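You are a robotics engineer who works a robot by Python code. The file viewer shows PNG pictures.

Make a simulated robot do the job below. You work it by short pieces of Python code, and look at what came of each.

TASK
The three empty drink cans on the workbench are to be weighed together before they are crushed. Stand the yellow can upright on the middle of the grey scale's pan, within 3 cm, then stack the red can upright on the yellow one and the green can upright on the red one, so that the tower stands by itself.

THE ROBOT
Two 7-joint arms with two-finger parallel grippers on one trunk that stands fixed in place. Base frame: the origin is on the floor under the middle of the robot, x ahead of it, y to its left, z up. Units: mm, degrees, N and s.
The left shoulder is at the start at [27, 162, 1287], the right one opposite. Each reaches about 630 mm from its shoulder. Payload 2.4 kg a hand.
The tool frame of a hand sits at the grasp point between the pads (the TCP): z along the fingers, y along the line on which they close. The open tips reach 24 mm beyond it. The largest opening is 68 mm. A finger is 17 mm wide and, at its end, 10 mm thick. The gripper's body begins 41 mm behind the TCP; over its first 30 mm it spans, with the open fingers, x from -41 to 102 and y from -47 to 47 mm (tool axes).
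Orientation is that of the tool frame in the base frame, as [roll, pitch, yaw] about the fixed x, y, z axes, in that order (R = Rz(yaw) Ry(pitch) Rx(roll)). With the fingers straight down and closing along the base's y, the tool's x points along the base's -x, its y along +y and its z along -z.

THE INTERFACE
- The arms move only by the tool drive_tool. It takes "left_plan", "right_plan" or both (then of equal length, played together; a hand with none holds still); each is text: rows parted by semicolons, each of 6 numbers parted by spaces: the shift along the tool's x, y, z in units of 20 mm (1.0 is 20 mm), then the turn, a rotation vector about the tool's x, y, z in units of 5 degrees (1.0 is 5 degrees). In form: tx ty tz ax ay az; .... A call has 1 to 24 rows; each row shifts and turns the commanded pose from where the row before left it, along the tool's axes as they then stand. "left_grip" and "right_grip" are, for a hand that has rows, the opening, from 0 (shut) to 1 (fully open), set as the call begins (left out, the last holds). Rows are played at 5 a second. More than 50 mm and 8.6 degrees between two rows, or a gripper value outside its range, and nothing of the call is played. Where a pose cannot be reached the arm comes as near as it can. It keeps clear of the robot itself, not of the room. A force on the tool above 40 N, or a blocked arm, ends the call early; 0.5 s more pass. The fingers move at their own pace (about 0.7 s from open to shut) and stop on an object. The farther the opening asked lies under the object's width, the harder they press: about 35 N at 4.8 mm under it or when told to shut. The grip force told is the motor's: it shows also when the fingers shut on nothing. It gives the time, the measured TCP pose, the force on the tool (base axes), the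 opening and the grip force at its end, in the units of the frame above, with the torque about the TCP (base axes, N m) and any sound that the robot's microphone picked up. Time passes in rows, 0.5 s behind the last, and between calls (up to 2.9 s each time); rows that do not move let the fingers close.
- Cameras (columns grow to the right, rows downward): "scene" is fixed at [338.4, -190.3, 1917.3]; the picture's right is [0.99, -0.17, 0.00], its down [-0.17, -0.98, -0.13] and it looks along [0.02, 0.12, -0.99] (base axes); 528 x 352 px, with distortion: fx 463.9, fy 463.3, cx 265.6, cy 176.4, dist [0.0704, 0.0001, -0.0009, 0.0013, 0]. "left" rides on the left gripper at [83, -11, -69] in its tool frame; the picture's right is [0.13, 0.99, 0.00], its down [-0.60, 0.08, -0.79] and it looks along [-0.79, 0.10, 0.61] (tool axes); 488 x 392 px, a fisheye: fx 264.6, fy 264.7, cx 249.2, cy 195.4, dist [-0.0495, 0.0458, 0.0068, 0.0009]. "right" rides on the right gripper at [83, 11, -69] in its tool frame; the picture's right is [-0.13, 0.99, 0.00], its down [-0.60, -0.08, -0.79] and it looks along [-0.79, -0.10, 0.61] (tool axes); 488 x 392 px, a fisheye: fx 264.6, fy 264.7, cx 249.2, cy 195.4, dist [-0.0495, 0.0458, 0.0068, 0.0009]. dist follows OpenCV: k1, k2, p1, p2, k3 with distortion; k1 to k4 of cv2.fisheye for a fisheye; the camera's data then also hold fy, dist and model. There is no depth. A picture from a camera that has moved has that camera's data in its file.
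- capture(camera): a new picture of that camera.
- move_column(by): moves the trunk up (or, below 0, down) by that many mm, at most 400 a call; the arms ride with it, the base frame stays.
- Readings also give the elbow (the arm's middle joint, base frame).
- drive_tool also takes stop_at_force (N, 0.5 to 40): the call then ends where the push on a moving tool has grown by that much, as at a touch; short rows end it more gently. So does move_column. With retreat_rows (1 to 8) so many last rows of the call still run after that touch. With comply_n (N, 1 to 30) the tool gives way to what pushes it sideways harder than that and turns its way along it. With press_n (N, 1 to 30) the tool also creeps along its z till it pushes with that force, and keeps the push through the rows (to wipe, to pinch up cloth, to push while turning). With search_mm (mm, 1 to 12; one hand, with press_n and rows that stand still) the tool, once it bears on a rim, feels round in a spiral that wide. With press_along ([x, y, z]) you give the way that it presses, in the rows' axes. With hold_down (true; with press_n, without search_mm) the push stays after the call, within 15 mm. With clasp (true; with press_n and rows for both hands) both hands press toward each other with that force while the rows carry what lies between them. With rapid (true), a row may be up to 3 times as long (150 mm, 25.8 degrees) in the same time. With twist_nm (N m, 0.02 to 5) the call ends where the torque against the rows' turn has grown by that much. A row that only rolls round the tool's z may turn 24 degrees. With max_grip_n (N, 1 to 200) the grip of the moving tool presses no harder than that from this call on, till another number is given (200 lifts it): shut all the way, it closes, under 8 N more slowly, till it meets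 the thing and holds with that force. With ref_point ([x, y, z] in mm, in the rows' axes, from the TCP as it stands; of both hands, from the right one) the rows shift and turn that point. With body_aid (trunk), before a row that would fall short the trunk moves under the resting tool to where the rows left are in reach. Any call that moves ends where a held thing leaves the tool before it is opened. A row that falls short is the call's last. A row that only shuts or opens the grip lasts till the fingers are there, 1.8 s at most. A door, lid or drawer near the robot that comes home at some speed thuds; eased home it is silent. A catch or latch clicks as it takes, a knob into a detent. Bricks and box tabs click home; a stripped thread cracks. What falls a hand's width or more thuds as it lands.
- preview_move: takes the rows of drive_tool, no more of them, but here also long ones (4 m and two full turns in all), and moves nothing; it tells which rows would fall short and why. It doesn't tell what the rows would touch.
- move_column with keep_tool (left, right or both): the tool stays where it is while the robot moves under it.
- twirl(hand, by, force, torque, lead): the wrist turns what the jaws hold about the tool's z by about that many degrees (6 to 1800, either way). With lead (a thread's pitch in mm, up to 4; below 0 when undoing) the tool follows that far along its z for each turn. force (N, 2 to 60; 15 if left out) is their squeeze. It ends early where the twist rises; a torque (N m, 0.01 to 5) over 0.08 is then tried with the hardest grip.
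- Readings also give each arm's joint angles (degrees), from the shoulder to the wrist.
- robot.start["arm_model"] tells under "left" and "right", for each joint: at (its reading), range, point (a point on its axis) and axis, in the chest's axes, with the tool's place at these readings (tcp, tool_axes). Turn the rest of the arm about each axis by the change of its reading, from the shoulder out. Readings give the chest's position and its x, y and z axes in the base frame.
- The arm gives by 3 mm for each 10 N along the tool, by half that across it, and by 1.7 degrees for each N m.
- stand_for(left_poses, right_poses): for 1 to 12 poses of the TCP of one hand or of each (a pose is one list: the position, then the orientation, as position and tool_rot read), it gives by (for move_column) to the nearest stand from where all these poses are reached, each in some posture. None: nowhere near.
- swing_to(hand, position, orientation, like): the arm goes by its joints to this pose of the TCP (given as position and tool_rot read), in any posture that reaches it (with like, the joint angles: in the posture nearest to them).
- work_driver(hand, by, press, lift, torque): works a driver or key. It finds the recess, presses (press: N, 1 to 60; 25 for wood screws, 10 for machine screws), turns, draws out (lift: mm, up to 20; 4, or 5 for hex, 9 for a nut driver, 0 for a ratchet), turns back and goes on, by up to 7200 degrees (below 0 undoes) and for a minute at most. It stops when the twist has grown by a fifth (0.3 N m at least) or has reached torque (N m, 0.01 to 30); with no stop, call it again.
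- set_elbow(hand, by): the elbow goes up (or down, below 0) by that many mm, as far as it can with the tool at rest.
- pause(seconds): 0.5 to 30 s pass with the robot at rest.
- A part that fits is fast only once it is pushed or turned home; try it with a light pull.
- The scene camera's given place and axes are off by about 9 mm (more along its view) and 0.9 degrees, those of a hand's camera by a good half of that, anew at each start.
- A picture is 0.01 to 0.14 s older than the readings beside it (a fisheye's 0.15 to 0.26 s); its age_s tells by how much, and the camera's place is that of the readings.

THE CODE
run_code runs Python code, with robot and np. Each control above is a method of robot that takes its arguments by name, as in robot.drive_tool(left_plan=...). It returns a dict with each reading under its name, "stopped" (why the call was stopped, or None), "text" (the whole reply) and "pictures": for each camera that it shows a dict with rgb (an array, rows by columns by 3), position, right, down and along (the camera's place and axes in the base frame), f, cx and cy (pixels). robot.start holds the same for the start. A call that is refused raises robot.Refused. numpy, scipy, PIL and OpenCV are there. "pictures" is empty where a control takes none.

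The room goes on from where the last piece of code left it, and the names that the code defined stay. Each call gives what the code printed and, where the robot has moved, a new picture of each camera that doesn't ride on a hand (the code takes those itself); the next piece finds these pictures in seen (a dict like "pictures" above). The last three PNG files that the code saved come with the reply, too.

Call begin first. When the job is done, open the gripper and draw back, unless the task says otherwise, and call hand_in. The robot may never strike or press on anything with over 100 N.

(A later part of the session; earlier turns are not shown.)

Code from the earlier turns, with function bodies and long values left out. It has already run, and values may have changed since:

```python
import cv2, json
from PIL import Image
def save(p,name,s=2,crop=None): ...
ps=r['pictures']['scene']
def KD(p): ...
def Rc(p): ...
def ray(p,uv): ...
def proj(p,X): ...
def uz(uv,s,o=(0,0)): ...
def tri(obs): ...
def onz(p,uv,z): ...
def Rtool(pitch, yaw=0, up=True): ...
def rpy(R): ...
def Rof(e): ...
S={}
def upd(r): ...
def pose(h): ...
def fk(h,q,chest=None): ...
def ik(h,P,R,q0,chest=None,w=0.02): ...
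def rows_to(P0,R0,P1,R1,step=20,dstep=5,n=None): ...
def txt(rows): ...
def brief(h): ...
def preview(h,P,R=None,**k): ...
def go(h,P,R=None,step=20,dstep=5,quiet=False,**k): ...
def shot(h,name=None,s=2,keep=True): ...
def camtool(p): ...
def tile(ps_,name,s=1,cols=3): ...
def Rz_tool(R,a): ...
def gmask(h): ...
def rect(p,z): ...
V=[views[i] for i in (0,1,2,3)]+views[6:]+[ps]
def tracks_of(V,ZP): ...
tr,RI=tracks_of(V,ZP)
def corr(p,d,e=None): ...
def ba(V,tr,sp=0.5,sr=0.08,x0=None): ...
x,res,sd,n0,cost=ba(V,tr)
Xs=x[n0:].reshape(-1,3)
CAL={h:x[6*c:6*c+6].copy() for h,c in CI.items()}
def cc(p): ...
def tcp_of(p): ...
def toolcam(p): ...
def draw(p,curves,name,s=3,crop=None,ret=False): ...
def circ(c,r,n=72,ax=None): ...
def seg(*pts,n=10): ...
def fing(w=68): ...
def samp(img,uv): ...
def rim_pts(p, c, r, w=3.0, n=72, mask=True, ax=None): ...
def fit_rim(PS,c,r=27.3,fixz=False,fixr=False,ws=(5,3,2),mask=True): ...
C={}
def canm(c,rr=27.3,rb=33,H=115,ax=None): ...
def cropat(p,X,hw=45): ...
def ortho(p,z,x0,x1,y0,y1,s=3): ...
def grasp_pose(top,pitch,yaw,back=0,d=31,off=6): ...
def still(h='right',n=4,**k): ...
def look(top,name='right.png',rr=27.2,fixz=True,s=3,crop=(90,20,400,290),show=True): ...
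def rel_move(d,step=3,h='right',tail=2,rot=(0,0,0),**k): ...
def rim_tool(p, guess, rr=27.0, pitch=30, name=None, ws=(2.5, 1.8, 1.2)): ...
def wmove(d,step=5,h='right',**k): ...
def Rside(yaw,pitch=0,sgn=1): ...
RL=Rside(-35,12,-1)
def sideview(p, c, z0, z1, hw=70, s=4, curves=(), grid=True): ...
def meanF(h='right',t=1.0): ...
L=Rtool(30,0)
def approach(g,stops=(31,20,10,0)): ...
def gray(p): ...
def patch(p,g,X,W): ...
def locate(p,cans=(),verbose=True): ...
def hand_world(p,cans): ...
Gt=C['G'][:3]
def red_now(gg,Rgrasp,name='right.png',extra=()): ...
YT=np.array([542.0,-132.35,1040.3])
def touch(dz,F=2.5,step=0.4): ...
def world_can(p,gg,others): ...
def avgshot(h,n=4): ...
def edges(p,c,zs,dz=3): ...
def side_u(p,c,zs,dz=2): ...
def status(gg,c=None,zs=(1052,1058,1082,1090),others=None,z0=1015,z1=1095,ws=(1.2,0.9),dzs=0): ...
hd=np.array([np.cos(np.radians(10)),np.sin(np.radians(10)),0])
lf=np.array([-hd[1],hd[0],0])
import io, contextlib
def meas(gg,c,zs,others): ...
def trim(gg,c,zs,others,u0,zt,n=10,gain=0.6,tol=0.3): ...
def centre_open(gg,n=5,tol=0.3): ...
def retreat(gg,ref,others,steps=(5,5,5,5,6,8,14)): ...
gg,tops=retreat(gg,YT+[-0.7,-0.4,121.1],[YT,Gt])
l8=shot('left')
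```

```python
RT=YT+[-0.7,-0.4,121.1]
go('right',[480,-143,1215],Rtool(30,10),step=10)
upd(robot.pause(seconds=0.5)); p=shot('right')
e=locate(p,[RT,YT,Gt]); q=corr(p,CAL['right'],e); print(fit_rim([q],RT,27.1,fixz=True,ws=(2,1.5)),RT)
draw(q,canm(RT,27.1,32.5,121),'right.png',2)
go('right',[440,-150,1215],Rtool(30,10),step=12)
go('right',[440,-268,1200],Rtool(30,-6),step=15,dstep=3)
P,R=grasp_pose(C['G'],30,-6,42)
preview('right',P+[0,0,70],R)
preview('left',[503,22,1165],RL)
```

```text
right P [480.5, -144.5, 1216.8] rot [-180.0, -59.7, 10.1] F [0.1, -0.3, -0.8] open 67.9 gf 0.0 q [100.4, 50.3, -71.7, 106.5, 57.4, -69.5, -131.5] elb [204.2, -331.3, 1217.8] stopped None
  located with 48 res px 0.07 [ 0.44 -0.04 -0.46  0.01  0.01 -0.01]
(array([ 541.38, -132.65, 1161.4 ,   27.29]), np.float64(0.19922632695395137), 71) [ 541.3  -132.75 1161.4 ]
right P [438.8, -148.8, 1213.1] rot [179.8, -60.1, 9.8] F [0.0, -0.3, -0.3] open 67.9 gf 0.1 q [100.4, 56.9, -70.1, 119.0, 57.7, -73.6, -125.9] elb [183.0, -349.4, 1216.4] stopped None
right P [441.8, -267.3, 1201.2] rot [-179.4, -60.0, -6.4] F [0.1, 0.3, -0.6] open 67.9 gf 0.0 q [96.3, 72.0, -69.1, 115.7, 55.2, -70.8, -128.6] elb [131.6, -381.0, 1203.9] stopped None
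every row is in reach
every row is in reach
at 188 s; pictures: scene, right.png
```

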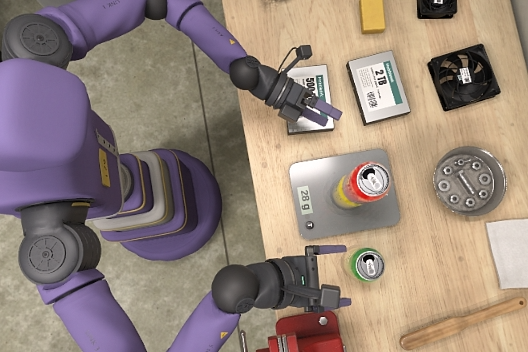

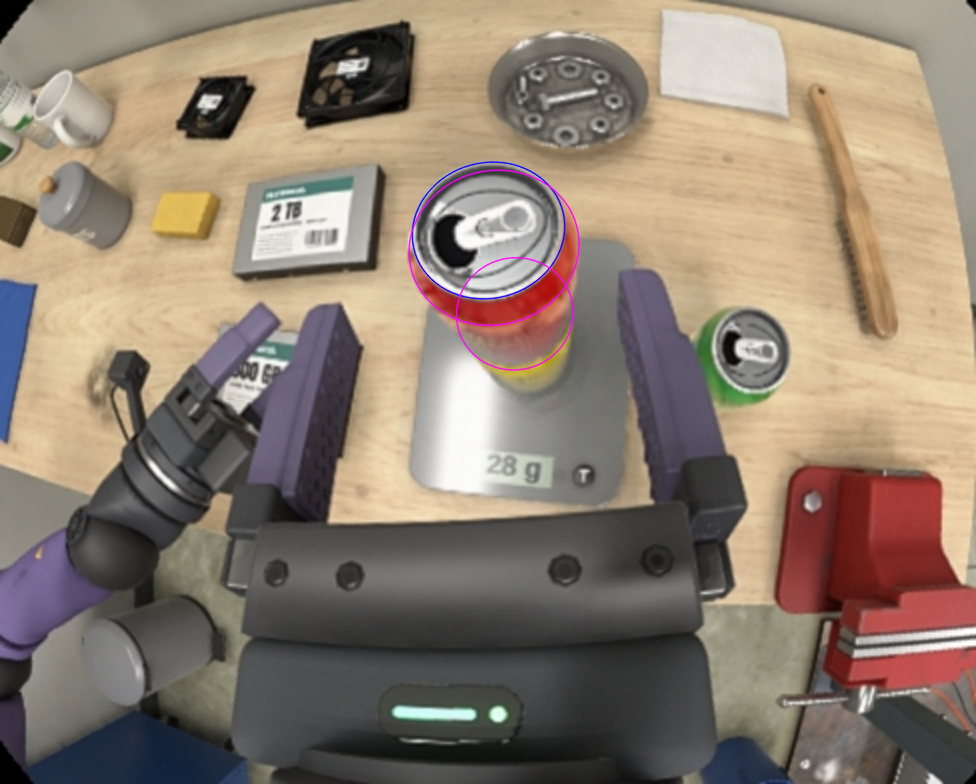

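```python
RT=np.array([541.35,-132.7,1161.4])
go('left',[503,22,1167],RL,step=12)
go('right',P+[0,0,70],R,step=12)
preview('right',P,R); preview('right',grasp_pose(C['G'],30,-6,0)[0],R)
go('right',P,R,step=8,stop_at_force=4)
upd(robot.pause(seconds=0.5))
xx,rel,p=look([539.3,-280.5,1022])
Pt,Rt=tcp_of(p); g=rim_tool(p,L@Rt.T@(xx[:3]-Pt),name='right.png')
```

```text
left P [502.1, 23.2, 1164.3] rot [102.2, 0.0, 54.7] F [0.1, -0.3, -0.6] open 67.8 gf 0.1 q [89.4, 40.2, -81.2, 101.1, 34.2, -31.1, -35.1] elb [230.9, 298.4, 1175.5] stopped None
right P [497.2, -279.3, 1083.5] rot [179.8, -59.9, -5.7] F [0.9, 0.5, -0.5] open 67.9 gf 0.0 q [84.0, 66.5, -81.4, 102.7, 37.1, -50.2, -119.7] elb [153.8, -369.4, 1169.9] stopped None
every row is in reach
every row is in reach
right P [497.4, -274.9, 1014.0] rot [179.8, -59.9, -5.7] F [0.0, 0.7, 0.2] open 67.9 gf 0.2 q [72.9, 63.5, -82.7, 98.9, 22.4, -43.8, -108.5] elb [161.9, -366.2, 1141.8] stopped None
rim [ 540.22 -281.44 1022.     27.44] res 0.10 n 45 | tcp(cam) [ 498.5  -276.26 1015.09] [179.59 -60.02  -5.67] | grasp point in tool [ 0.14  0.69 48.45]
rim in level hand frame [40.96 -1.14  8.88] res 0.10 n 109
at 198 s; pictures: scene, right.png
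```

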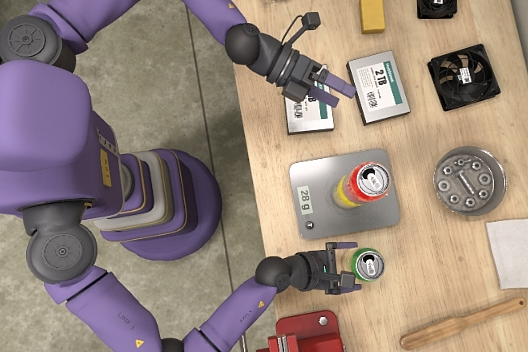

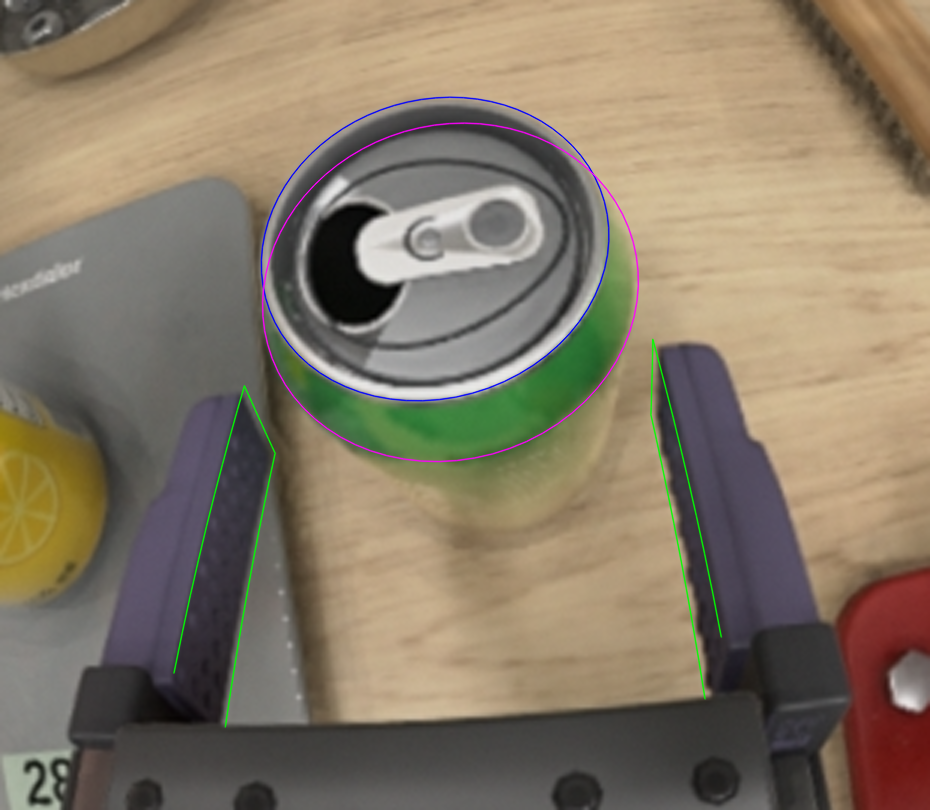

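```python
GOAL=np.array([10.5,-0.3,23.0])
def approach(g,stops):
    for back in stops:
        want=GOAL+back*L[:,2]; d=g-want
        if abs(d[1])>1.35: print('too far off sideways',g); return g,False
        d[1]*=0.5
        with contextlib.redirect_stdout(io.StringIO()): r=rel_move(L.T@d,1.5,stop_at_force=3.5)
        p=shot('right',keep=False); g=rim_tool(p,g-d,name='right.png')
        if r['stopped']: print(r['stopped']); return g,False
    return g,True
g,ok=approach(g,(29,24,19,13,7,0)); print(ok); brief('right')
```

```text
rim in level hand frame [35.18 -1.33  8.19] res 0.10 n 117
rim in level hand frame [31.06 -0.51  9.95] res 0.10 n 132
rim in level hand frame [27.14  0.11 13.73] res 0.11 n 138
rim in level hand frame [21.53 -0.39 15.8 ] res 0.13 n 144
rim in level hand frame [17.16 -0.08 19.8 ] res 0.16 n 157
rim in level hand frame [11.09  0.06 22.43] res 0.15 n 176
True
right P [528.1, -278.5, 998.8] rot [179.8, -59.9, -5.7] F [0.5, 0.8, 0.3] open 67.9 gf 0.1 q [72.8, 56.7, -83.3, 86.3, 23.5, -38.1, -111.2] elb [179.2, -351.6, 1132.1] stopped None
at 207 s; pictures: scene, right.png
```

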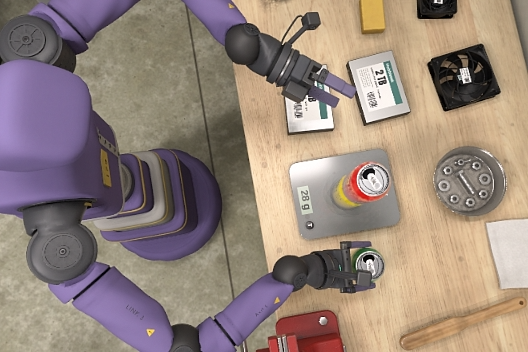

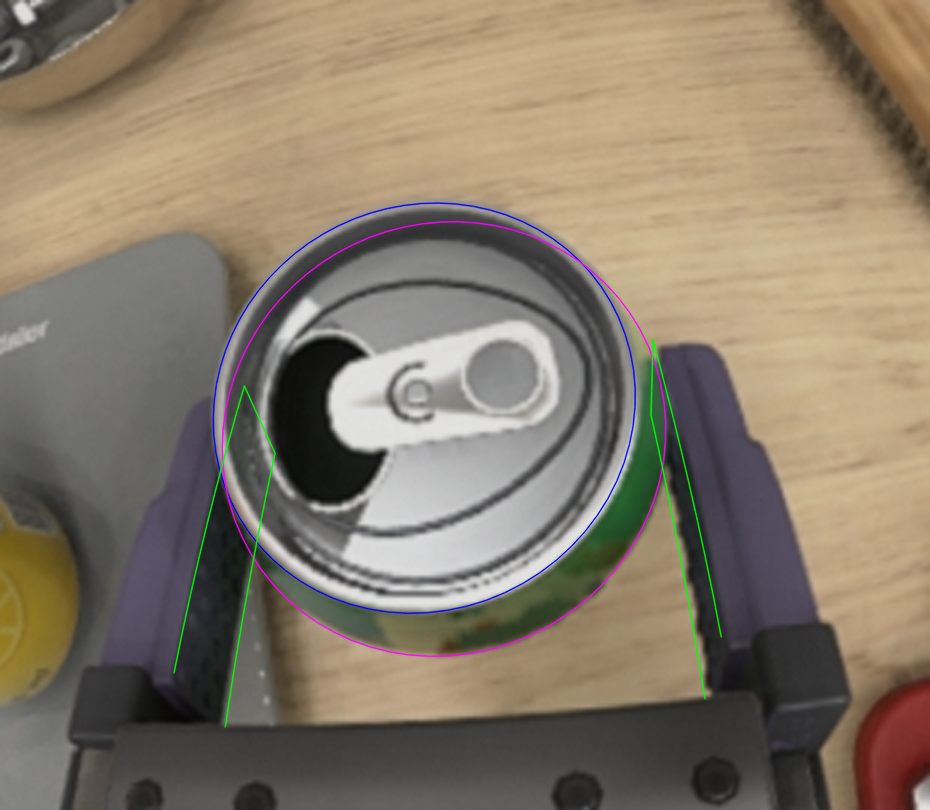

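```python
r=still(n=10,right_grip=0.0,max_grip_n=5); brief('right')
p=shot('right'); gG=rim_tool(p,g); pG1=p; RgG=tcp_of(p)[1]; print(np.array(rpy(RgG)))
assert 62<S['right_opening']<66.5
wmove([0,0,8],2); wmove([-10,0,60],8)
p=shot('right'); gG=rim_tool(p,gG,name='right.png')
preview('right',[515,-278,1290],Rtool(30,-6))
q=np.array(S['right_joint angles'])
for P_,yw in (([515,-278,1290],-6),([530.4,-134.3,1290],10),([530.4,-134.3,1260],10),([480,-143,1300],10)):
    print(ik('right',np.array(P_,float),Rtool(30,yw),np.array([105,45,-70,85,60,-70,-145.])))
```

```text
right P [528.3, -278.2, 998.6] rot [179.8, -60.2, -5.8] F [-0.5, -0.5, 0.0] open 65.0 gf 4.5 q [72.6, 56.7, -83.1, 86.3, 22.9, -38.0, -110.8] elb [179.2, -351.6, 1132.1] stopped None
rim in level hand frame [11.31 -0.13 22.63] res 0.19 n 175
[179.71 -60.25  -5.71]
right P [528.1, -280.0, 1006.5] rot [179.8, -60.2, -5.8] F [0.0, -0.9, 0.0] open 65.0 gf 4.1 q [73.8, 57.4, -83.2, 87.1, 24.6, -38.6, -112.1] elb [180.0, -349.5, 1135.1] stopped None
right P [518.8, -278.3, 1066.0] rot [179.9, -60.2, -5.8] F [-0.3, 0.0, 0.1] open 65.0 gf 4.1 q [82.2, 61.6, -82.2, 94.8, 35.2, -46.2, -119.6] elb [171.2, -359.0, 1160.3] stopped None
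rim in level hand frame [11.32 -0.17 22.74] res 0.18 n 178
every row is in reach
(array([ 110.05,   48.98,  -68.35,   74.82,   61.38,  -73.14, -150.98]), np.float64(0.0034780834956006155), array([ 202.21, -326.21, 1244.16]))
(array([ 109.56,   33.17,  -68.59,   74.02,   63.91,  -70.57, -148.96]), np.float64(0.005109143656263633), array([ 239.48, -272.15, 1253.04]))
(array([ 105.44,   36.21,  -69.74,   80.18,   61.28,  -68.11, -145.05]), np.float64(0.0020661213376313523), array([ 237.97, -283.19, 1236.58]))
(array([ 111.28,   41.93,  -66.81,   90.72,   66.15,  -77.51, -141.89]), np.float64(0.0017411795863582723), array([ 218.52, -303.63, 1253.95]))
at 213 s; pictures: scene, right.png
```

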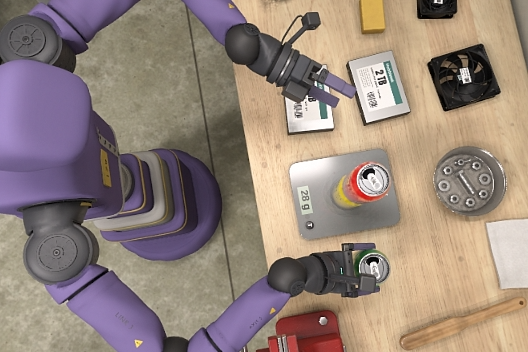

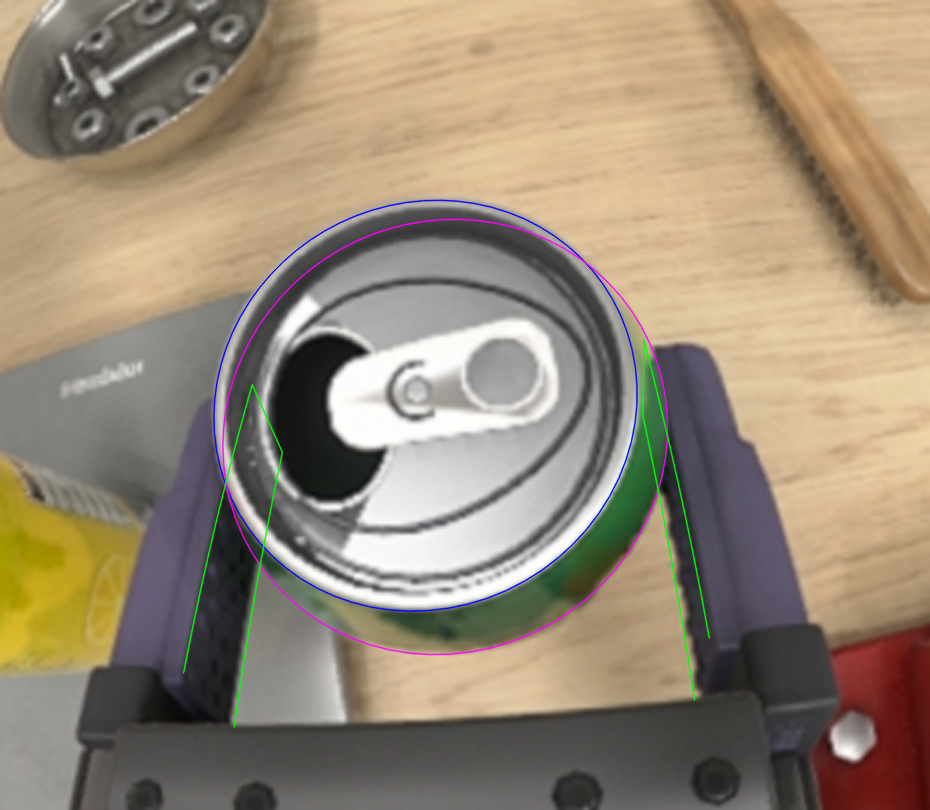

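```python
go('right',[515,-278,1292],Rtool(29.8,-6),step=12)
l9=shot('left'); print(edges(l9,RT,[1055,1075,1090,1105,1120,1135,1142,1150,1154],2))
Rh=Rtool(29.8,10)
Pp=np.r_[(RT-11.3*hd+0.2*lf)[:2],1292]
assert S['right_position'][2]>1287
preview('right',Pp,Rh)
go('right',Pp,Rh,step=8,dstep=2)
upd(robot.pause(seconds=0.5))
gg,top,Rt,l=status(gG,RT,zs=(1205,1212,1135,1120),others=[RT,YT],z0=1120,z1=1230)
```

```text
right P [514.5, -279.1, 1293.8] rot [-179.1, -60.1, -7.2] F [0.2, 0.8, 0.1] open 65.0 gf 4.0 q [114.7, 50.0, -74.0, 75.7, 64.3, -72.3, -148.9] elb [195.2, -328.7, 1250.9] stopped None
[[1055.    -35.3    31.6    -1.85]
 [1075.    -32.5    32.8     0.15]
 [1090.    -32.8    22.2    -5.3 ]
 [1105.    -32.7    22.3    -5.2 ]
 [1120.    -32.5    30.4    -1.05]
 [1135.    -32.8    32.1    -0.35]
 [1142.    -32.4    31.7    -0.35]
 [1150.    -29.1    27.4    -0.85]
 [1154.    -27.7    26.2    -0.75]]
every row is in reach
right P [528.6, -135.1, 1291.0] rot [-180.0, -60.1, 10.1] F [0.2, 0.5, 0.2] open 65.0 gf 4.7 q [112.4, 34.5, -71.8, 76.0, 66.1, -70.0, -147.1] elb [232.9, -275.5, 1256.3] stopped None
rim in level hand frame [11.43 -0.47 23.32] res 0.11 n 167
  located with 13 res px 0.07 [ 0.24  0.27 -0.83  0.09  0.01 -0.07]
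top [ 540.72 -133.47 1314.84] rel [ -0.63  -0.77 153.44] TCP [ 529.41 -135.   1291.51] pad-line z tilt 0.01 pitch 29.95 | side centres [-0.05  0.2  -0.6  -0.2 ] widths [64.5 63.8 65.  65. ]
at 222 s; pictures: scene, right.png, side.png
```

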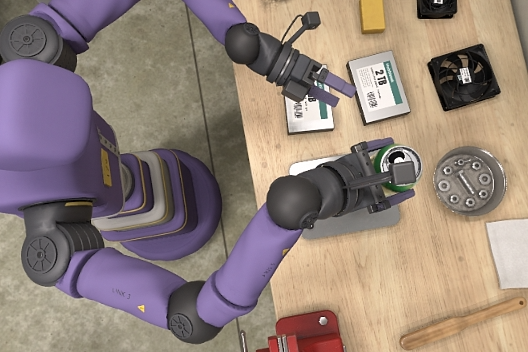

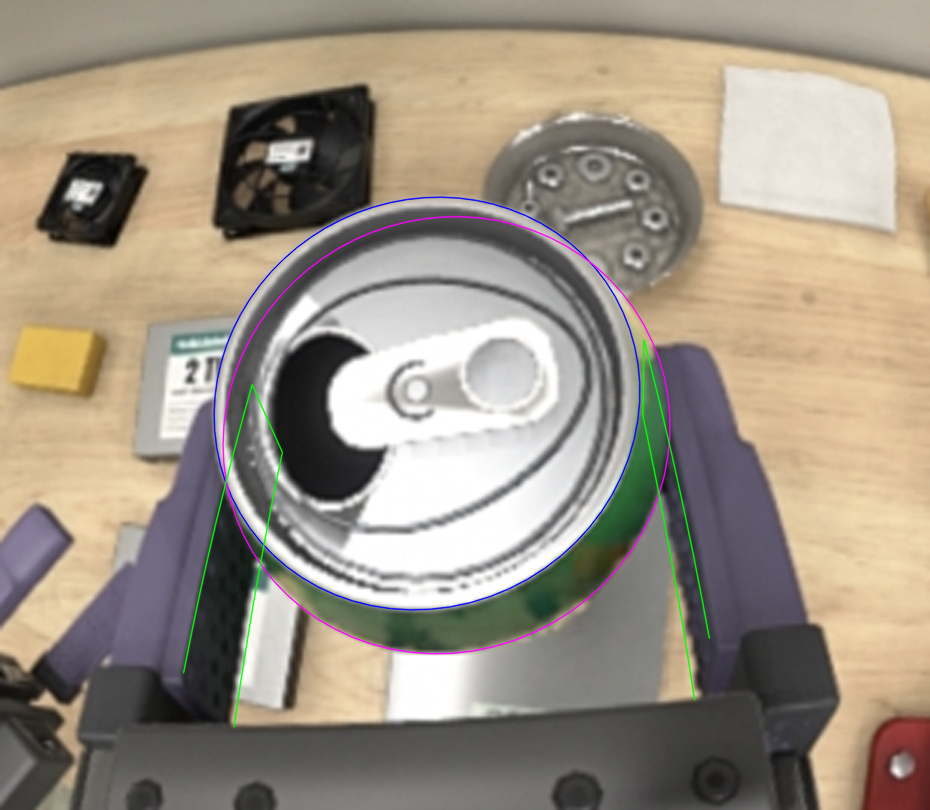

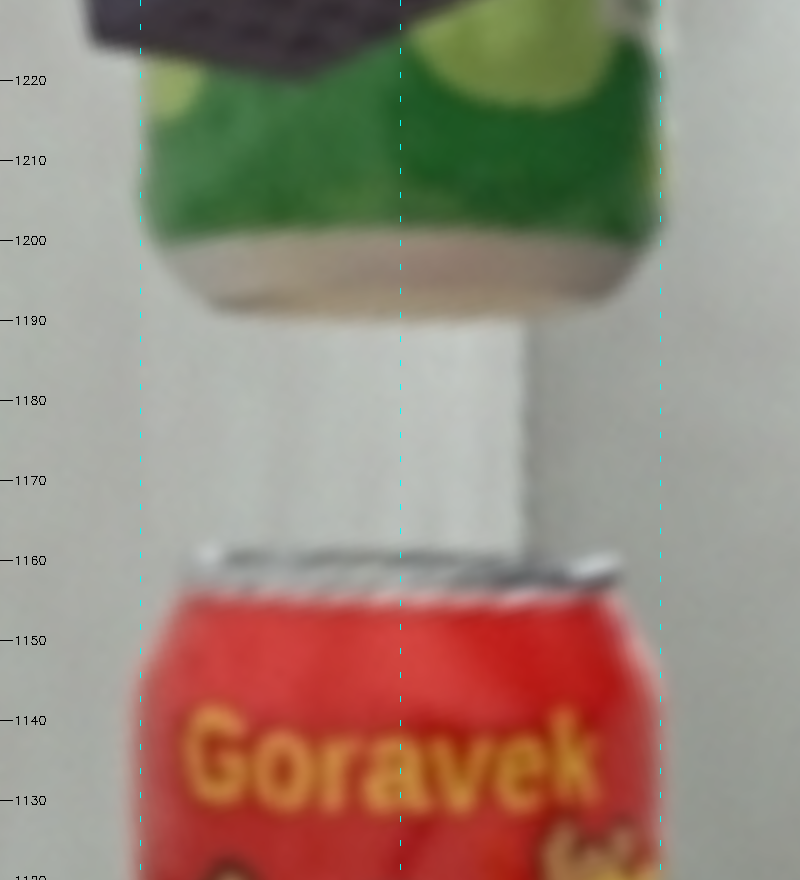

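```python
MAP=[(Xs[j].copy(),[b for b,_ in o if V[b]['h']=='right']) for j,(X,o) in enumerate(tr) if sd[n0+3*j+2]<3.0 and not (Xs[j][0]<600 and -330<Xs[j][1]<-225)]
print(len(MAP))
OTH=[RT,YT]
gg,top,Rt,l=status(gg,RT,zs=(1205,1212,1135,1120),others=OTH,z0=1120,z1=1230)
wmove(hd*0.3+lf*0.5+np.array([0,0,-27.5]),1.5,stop_at_force=3)
gg,top,Rt,l=status(gg,RT,zs=(1176,1182,1200,1140,1135,1120),others=OTH,z0=1120,z1=1220)
```

```text
281
rim in level hand frame [11.43 -0.47 23.24] res 0.11 n 167
  located with 99 res px 0.10 [-0.39 -0.16 -1.3   0.12 -0.05 -0.07]
top [ 540.19 -133.85 1314.34] rel [ -1.16  -1.15 152.94] TCP [ 528.9  -135.36 1291.08] pad-line z tilt -0.02 pitch 29.88 | side centres [-0.1   0.15 -0.6  -0.2 ] widths [64.6 63.7 65.  65. ]
right P [529.8, -135.0, 1264.2] rot [-180.0, -60.1, 10.1] F [-0.2, 0.5, -1.2] open 65.0 gf 4.7 q [108.7, 37.1, -72.6, 81.5, 63.4, -68.0, -143.6] elb [232.2, -287.9, 1247.5] stopped None
rim in level hand frame [11.43 -0.47 23.  ] res 0.13 n 172
  located with 104 res px 0.09 [-0.33 -0.59 -1.38  0.07  0.02  0.02]
top [ 540.77 -132.96 1287.77] rel [ -0.58  -0.26 126.37] TCP [ 529.46 -134.49 1264.76] pad-line z tilt 0.02 pitch 29.93 | side centres [ 0.1   0.4  -0.25 -0.55 -0.5  -1.25] widths [64.2 64.4 65.5 64.7 65.  63.1]
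at 227 s; pictures: scene, right.png, side.png
```

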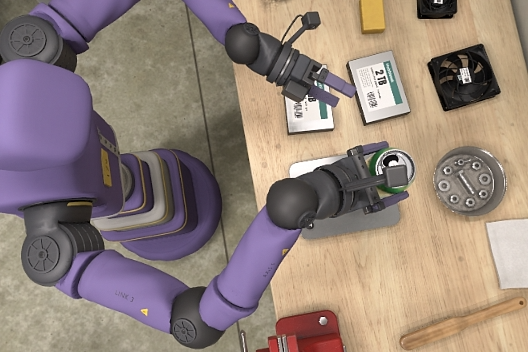

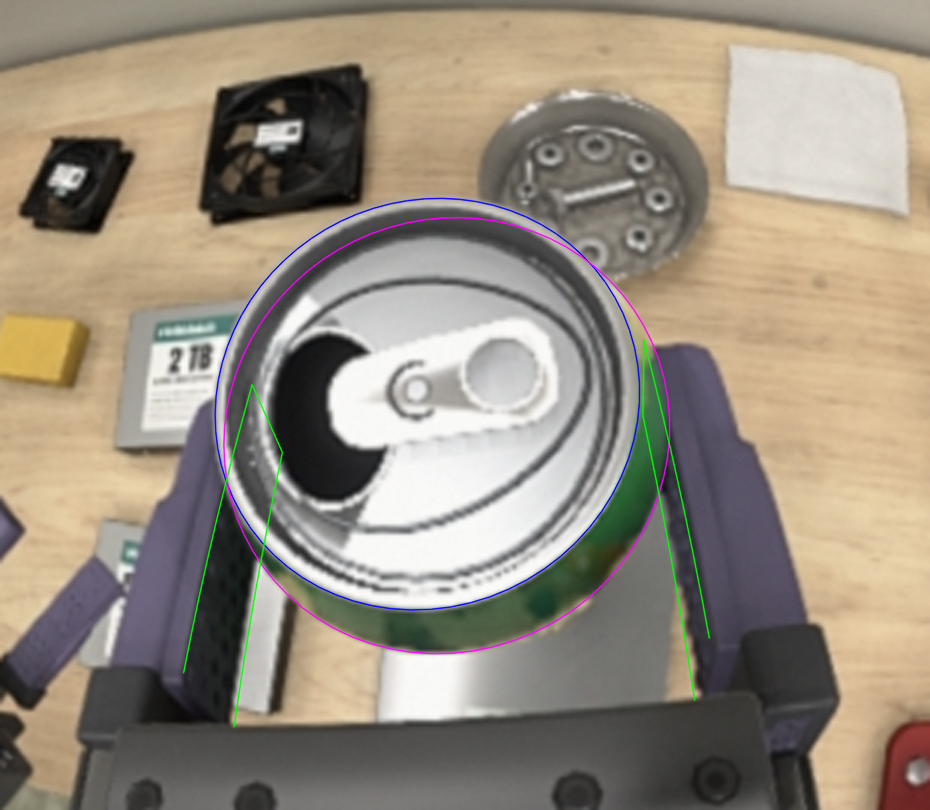

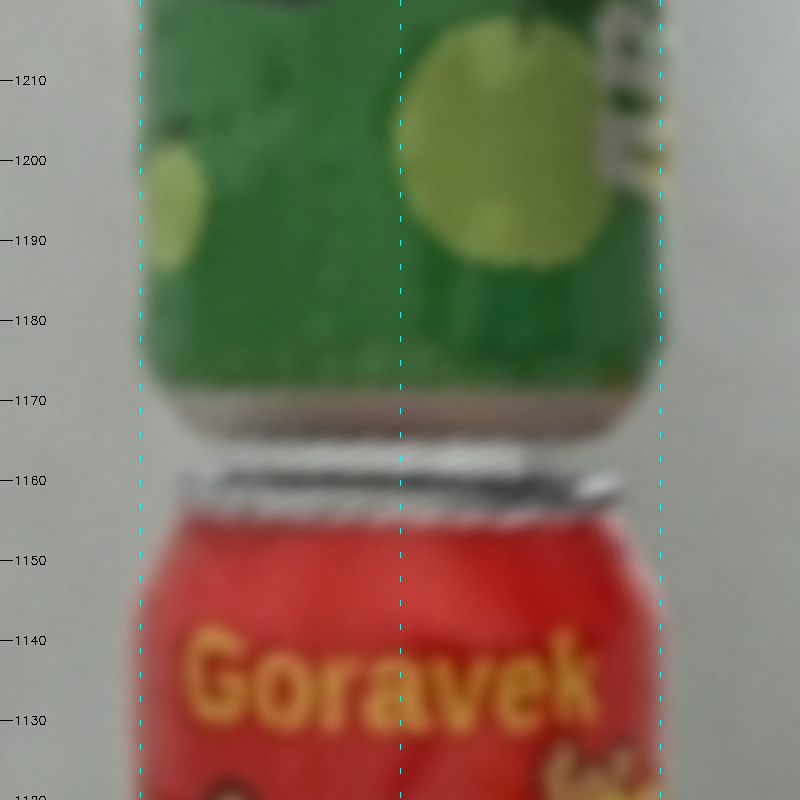

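```python
wmove(hd*0.5+lf*0.15+np.array([0,0,-3.6]),0.5,stop_at_force=2.5)
gg,top,l,p=trim(gg,RT,[1173,1178],OTH,-0.4,1283.9,n=6,tol=0.35)
Image.fromarray(sideview(l,RT,1130,1200,50,10)).save('side.png')
```

```text
right P [529.8, -134.2, 1260.8] rot [-180.0, -60.1, 10.1] F [-0.1, -0.6, 0.3] open 65.0 gf 4.4 q [108.0, 37.5, -72.7, 82.2, 62.9, -67.6, -143.2] elb [233.2, -290.7, 1241.1] stopped None
u -0.35 v -0.59 z 1282.79 topx -0.86 F [-0.1, -0.6, 0.3] in hand [11.43 -0.45 22.94]
u -0.43 v -0.44 z 1283.10 topx -0.80 F [-0.9, 0.3, -0.9] in hand [11.43 -0.45 22.85]
u -0.73 v 0.44 z 1283.76 topx -0.65 F [-0.2, -0.2, 0.6] in hand [11.42 -0.43 22.9 ]
u -0.52 v -0.54 z 1284.28 topx -0.64 F [-1.1, 0.1, -0.6] in hand [11.43 -0.45 22.83]
u -0.42 v -0.39 z 1284.36 topx -0.52 F [-0.3, -0.2, -0.7] in hand [11.43 -0.45 22.88]
u -0.52 v -0.42 z 1284.37 topx -0.57 F [0.1, -0.2, -0.1] in hand [11.44 -0.46 22.9 ]
at 234 s; pictures: scene, side.png
```

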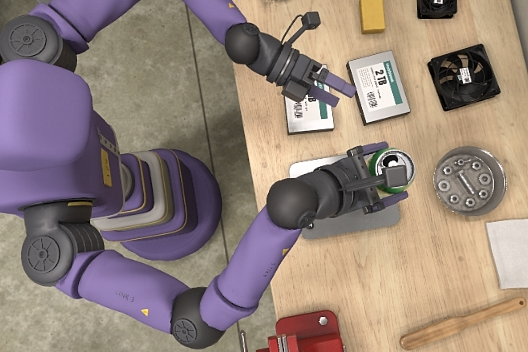

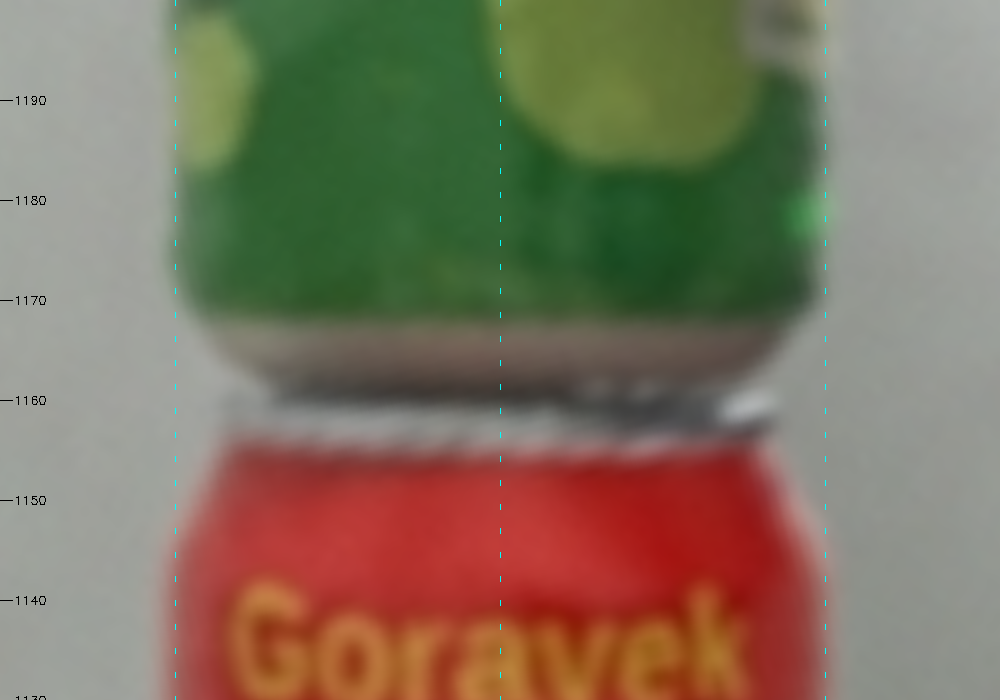

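```python
gg,top,l,p=trim(gg,RT-0.15*lf,[1171.5,1176],OTH,-0.45,1282.4,n=10,tol=0.33)
Image.fromarray(sideview(l,RT,1130,1200,50,10)).save('side.png'); meanF()
```

```text
u -0.40 v -0.24 z 1284.28 topx -0.55 F [0.1, -0.2, -0.1] in hand [11.44 -0.45 22.86]
u 0.55 v 0.76 z 1283.00 topx -1.15 F [-0.7, 0.2, -0.2] in hand [11.44 -0.46 22.81]
u 0.03 v -0.70 z 1282.66 topx -0.80 F [-0.2, 0.7, 0.2] in hand [11.43 -0.45 22.87]
u 0.12 v -0.55 z 1282.14 topx -1.12 F [0.3, -0.4, -0.3] in hand [11.42 -0.45 22.93]
u -0.75 v 0.61 z 1282.79 topx 0.04 F [-0.3, -0.2, 0.4] in hand [11.42 -0.44 22.91]
u -1.20 v 0.43 z 1282.95 topx 0.70 F [0.1, 0.1, -0.2] in hand [11.41 -0.42 22.87]
u -0.93 v -0.54 z 1282.41 topx 0.43 F [0.3, -0.3, 0.4] in hand [11.44 -0.46 22.84]
u -0.60 v 0.52 z 1282.52 topx -0.13 F [-0.2, 0.2, -0.4] in hand [11.4  -0.45 22.9 ]
u -0.60 v 0.38 z 1282.52 topx -0.28 F [-0.5, -0.4, -1.0] in hand [11.41 -0.45 22.83]
u -0.32 v -0.55 z 1282.99 topx -0.82 F [-0.3, 0.4, 0.5] in hand [11.43 -0.48 22.87]
mean F [0.06, 0.12, -0.13] P [530.8, -134.2, 1259.2] [-180.0, -60.1, 10.0] T [-0.01, -0.05, -0.01]
at 245 s; pictures: scene, side.png
```

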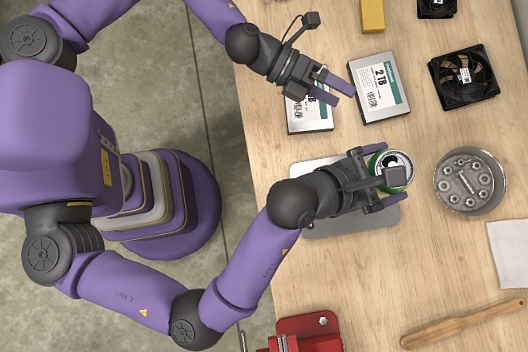

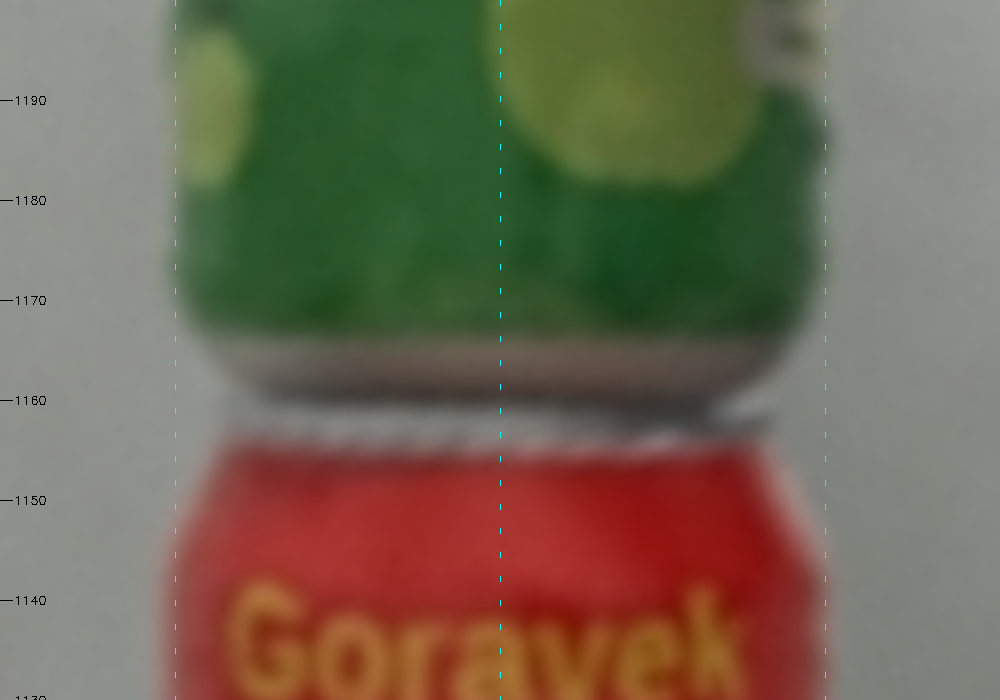

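```python
c=RT-0.15*lf; u0=-0.45; zt=1282.1
for i in range(12):
    gg,top,u,v,l,p=meas(gg,c,[1171,1175.5],OTH)
    ur=edges(l,RT,[1135,1141],2)[:,3].mean()
    print('u %.2f (red %.2f) v %.2f z %.2f topx %.2f'%(u,ur,v,top[2],(top-c)@hd),'F',S['right_contact_force'],'in hand',gg)
    if abs(u-u0)<0.3 and abs(v)<0.33 and top[2]<zt+0.45: print('good'); break
    if np.linalg.norm(S['right_contact_force'])>3 or abs(ur+0.5)>1: print('check'); break
    if i==11: break
    d=np.clip(0.45*(hd*(u-u0)-lf*v+np.array([0,0,zt-top[2]])),-0.5,0.5)
    Rr=pose('right')[1]
    with contextlib.redirect_stdout(io.StringIO()): rel_move(Rr.T@d,0.5,tail=3,rot=Rr.T@np.array([0,0,0.12]),ref_point=[float(a) for a in L.T@gg])
Image.fromarray(sideview(l,RT,1130,1200,50,10)).save('side.png'); meanF()
```

```text
u -0.40 (red -0.82) v -0.30 z 1282.31 topx -0.81 F [0.6, -0.1, -0.9] in hand [11.38 -0.45 22.91]
good
mean F [-0.11, -0.03, -0.35] P [530.6, -134.1, 1259.4] [-180.0, -60.1, 10.1] T [0.04, -0.01, -0.02]
at 246 s; pictures: scene, side.png
```

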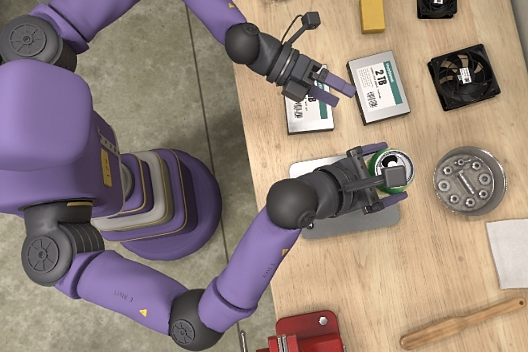

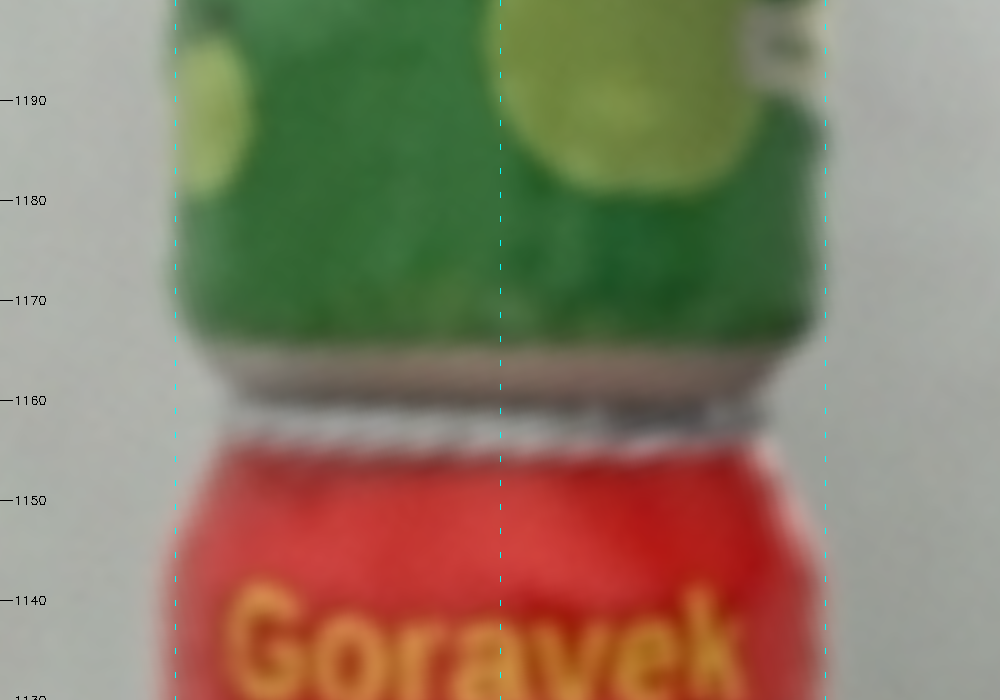

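```python
r=still(n=1,right_grip=1.0); brief('right')
upd(robot.pause(seconds=1))
gg,top,Rt,l=status(gg,RT,zs=(1171,1176,1195,1140,1135),others=OTH,z0=1120,z1=1220,ws=(2.4,1.4,0.9))
```

```text
right P [530.6, -134.1, 1259.1] rot [180.0, -60.1, 10.0] F [1.2, 0.1, 0.2] open 68.0 gf 0.1 q [109.5, 37.9, -75.1, 82.4, 64.1, -66.5, -142.4] elb [230.9, -288.8, 1243.2] stopped None
rim in level hand frame [11.62 -0.63 22.92] res 0.10 n 170
  located with 109 res px 0.10 [-0.02 -0.57 -0.47 -0.04  0.07 -0.07]
top [ 540.76 -133.17 1282.29] rel [ -0.59  -0.47 120.89] TCP [ 529.23 -134.57 1259.36] pad-line z tilt 0.01 pitch 29.95 | side centres [-0.3   0.1  -0.7  -0.65 -0.55] widths [64.  64.2 64.8 64.9 64.9]
at 248 s; pictures: scene, right.png, side.png
```

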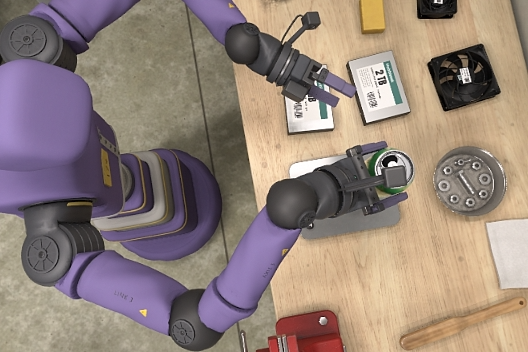

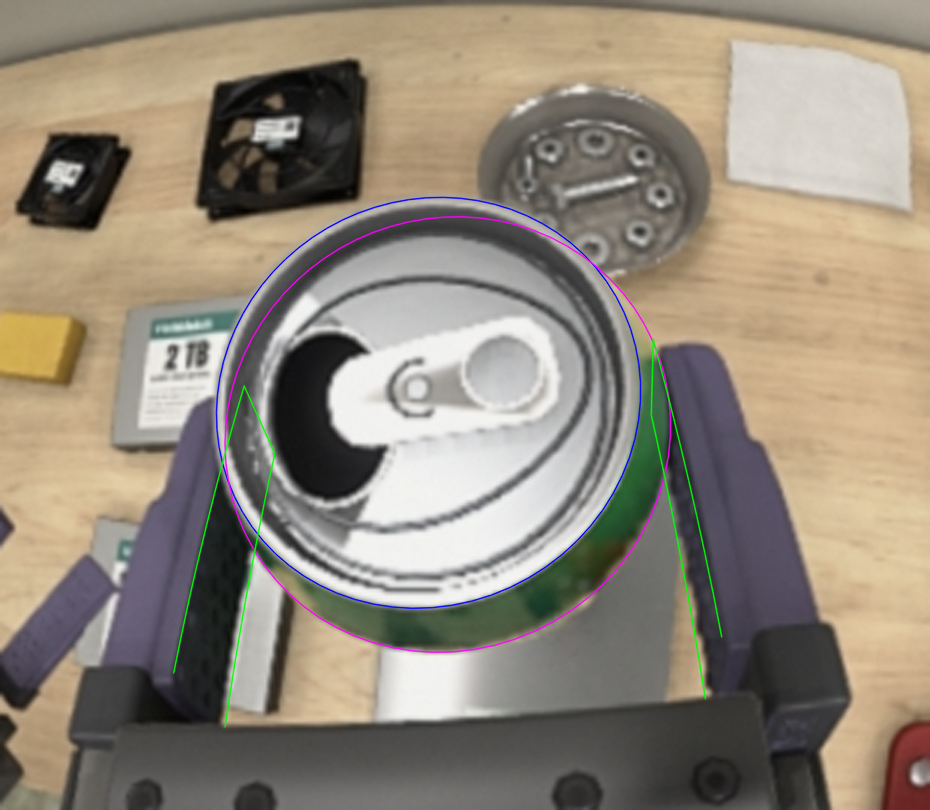

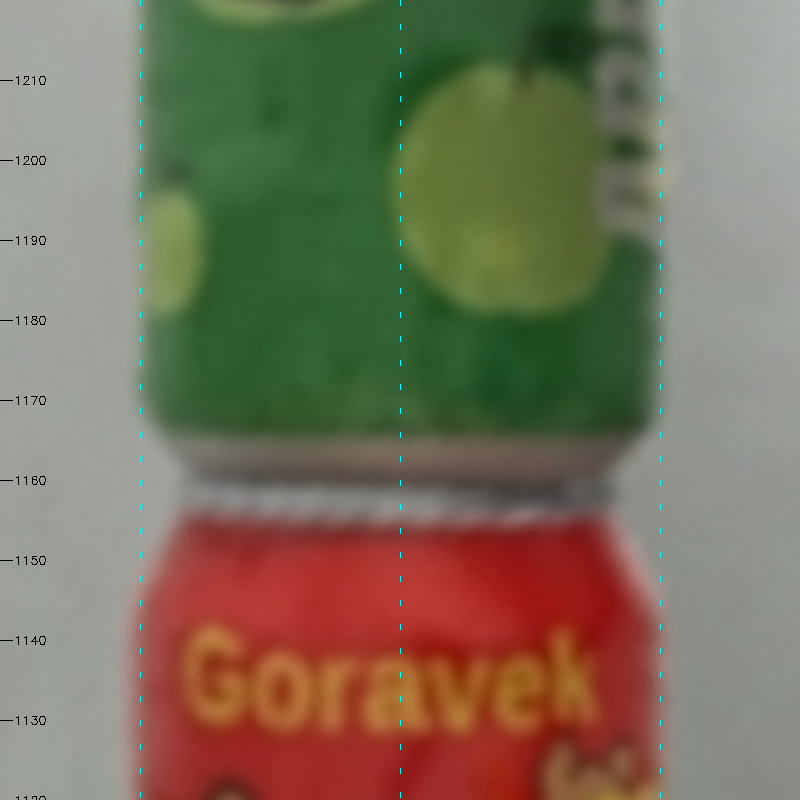

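```python
GT=top.copy()
first=True
for d in (4,4,4,4,4,5,8,14):
    e=gg[1]+0.4; dy=float(np.clip(0.25*e,-.3,.3))-(0.2 if first else 0); first=False
    with contextlib.redirect_stdout(io.StringIO()):
        r=rel_move([0,-dy,-d],1.5)
        p=shot('right',keep=False); gg=rim_tool(p,gg+d*np.array([.866,0,-.5])-[0,dy,0],name='right.png',ws=(2.2,1.4,0.9))
        top=world_can(p,gg,OTH)[0]
    print('in hand',gg,'top rel',top-GT)
    if np.linalg.norm((top-GT)[:2])>2.0 or r['stopped']: print('can moved?'); break
l10=shot('left'); Image.fromarray(sideview(l10,RT,900,1320,90,2.5)).save('side.png')
```

```text
in hand [14.87  0.25 21.02] top rel [-0.11 -0.28  0.03]
in hand [17.35 -0.75 19.37] top rel [-0.46 -0.6  -0.04]
in hand [20.99 -0.52 17.38] top rel [-0.09 -0.42  0.19]
in hand [24.69 -0.8  15.49] top rel [ 0.07 -0.18  0.39]
in hand [26.87 -0.72 13.64] top rel [-0.34 -0.66  0.22]
in hand [31.71 -0.22 11.71] top rel [-0.01 -0.61  0.3 ]
in hand [38.75 -0.88  7.4 ] top rel [-0.17 -0.36  0.27]
in hand [50.2  -0.73  0.35] top rel [-0.38 -0.47  0.37]
at 259 s; pictures: scene, right.png, side.png
```

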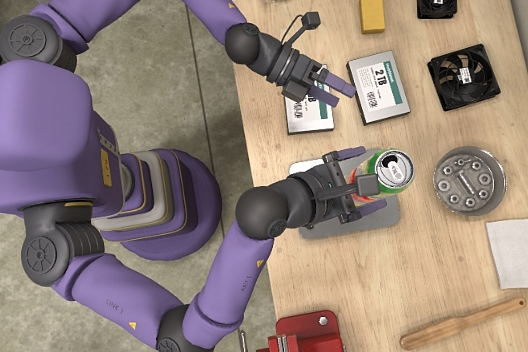

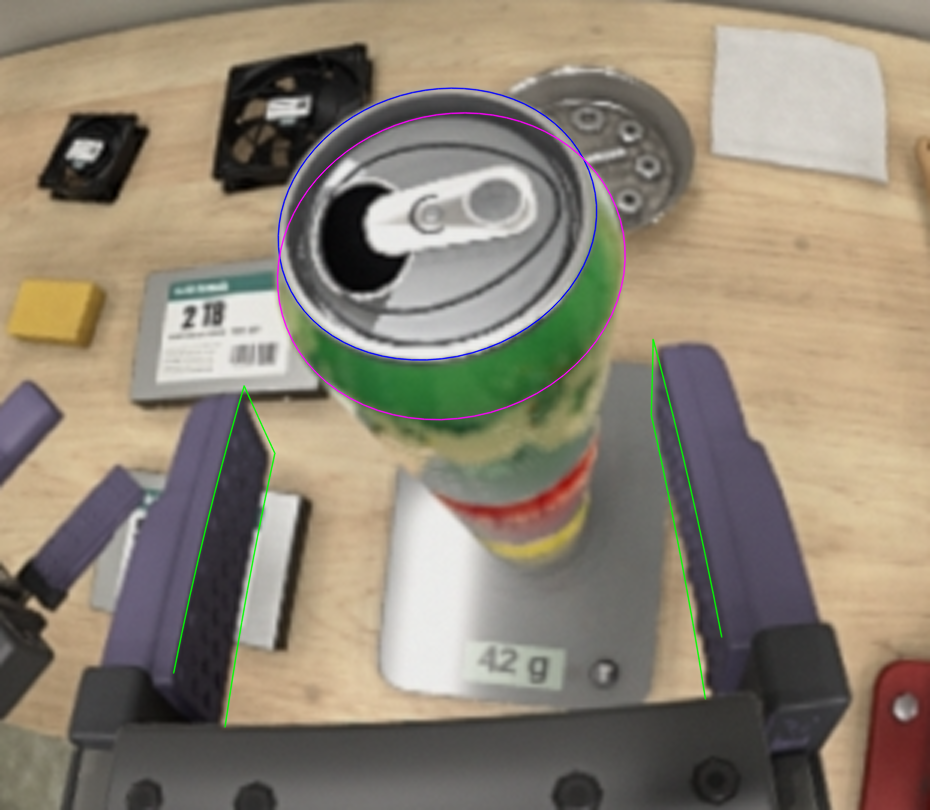

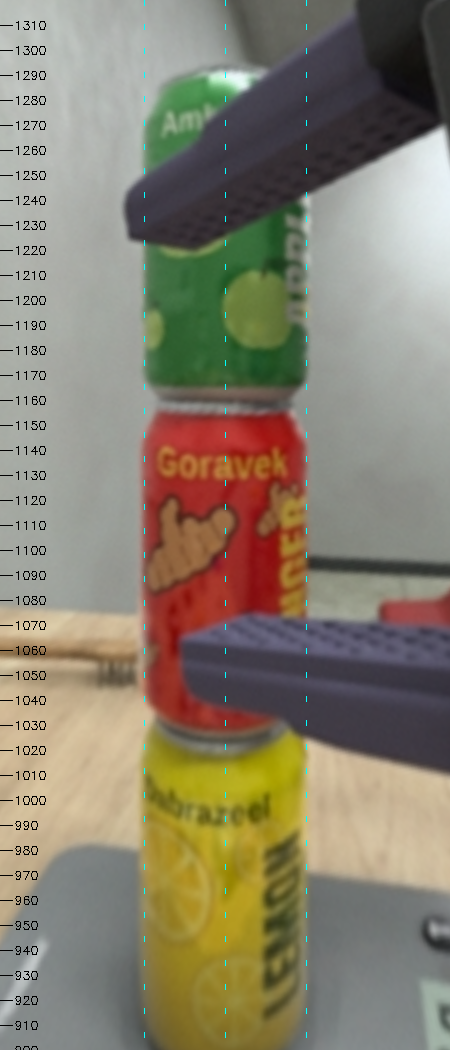

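```python
go('right',[430,-152,1310],Rtool(30,10),step=10)
go('right',[380,-260,1300],Rtool(30,10),step=15)
go('left',[440,140,1150],RL,step=15)
upd(robot.pause(seconds=1)); a=shot('left'); s0=robot.capture(camera='scene')['pictures']['scene']
r=upd(robot.pause(seconds=20)); print(r['text'][-300:])
b=shot('left'); s1=robot.capture(camera='scene')['pictures']['scene']; pr_=shot('right','right.png')
Image.fromarray(np.hstack([sideview(x_,RT,880,1320,90,2.2) for x_ in (a,b)])).save('side.png')
Image.fromarray(np.hstack([cv2.resize(x_['rgb'][:,220:],None,fx=2.5,fy=2.5,interpolation=cv2.INTER_CUBIC) for x_ in (ps,s1)])).save('scene.png')
e=locate(pr_,[GT,RT,YT]); print(fit_rim([corr(pr_,CAL['right'],e)],GT,27.1,fixz=True,ws=(2,1.5)),GT)
print('yellow from pan middle',np.hypot(YT[0]-537.7,YT[1]+131.3))
```

```text
right P [428.8, -152.1, 1311.0] rot [-179.9, -60.0, 10.0] F [-0.2, -0.1, -0.1] open 68.0 gf 0.1 q [118.1, 50.3, -68.0, 104.5, 72.9, -82.6, -135.5] elb [187.4, -330.8, 1264.6] stopped None
right P [378.3, -261.8, 1300.0] rot [179.4, -60.0, 10.6] F [0.2, -0.4, 0.5] open 68.0 gf 0.1 q [114.8, 74.3, -61.0, 110.2, 85.1, -80.6, -152.5] elb [112.5, -387.7, 1226.0] stopped None
left P [439.3, 141.3, 1153.3] rot [102.2, 0.1, 54.8] F [0.9, 0.0, -0.9] open 67.8 gf 0.1 q [92.4, 71.5, -86.9, 119.5, 48.5, -18.7, -46.8] elb [134.5, 380.7, 1183.7] stopped None
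 68.0
right_grip_force: 0.1
right_joint angles: [114.8, 74.2, -61.1, 110.0, 85.0, -80.6, -152.6]
right_elbow: [112.4, -386.5, 1224.8]
trunk travel left (down, up): [-397.0, 453.0]
chest position: [19.6, -0.8, 1185.0]
chest axes: [[0.9977, 0.0, -0.0685], [0.0, 1.0, 0.0003], [0.0685, -0.0003, 0.9977]]
  located with 191 res px 0.08 [-0.   -0.41 -0.74  0.    0.08  0.04]
(array([ 541.13, -133.3 , 1282.29,   27.46]), np.float64(0.1857280316457448), 32) [ 540.76 -133.17 1282.29]
yellow from pan middle 4.426341604530718
at 287 s; pictures: scene, right.png, side.png, scene.png
```

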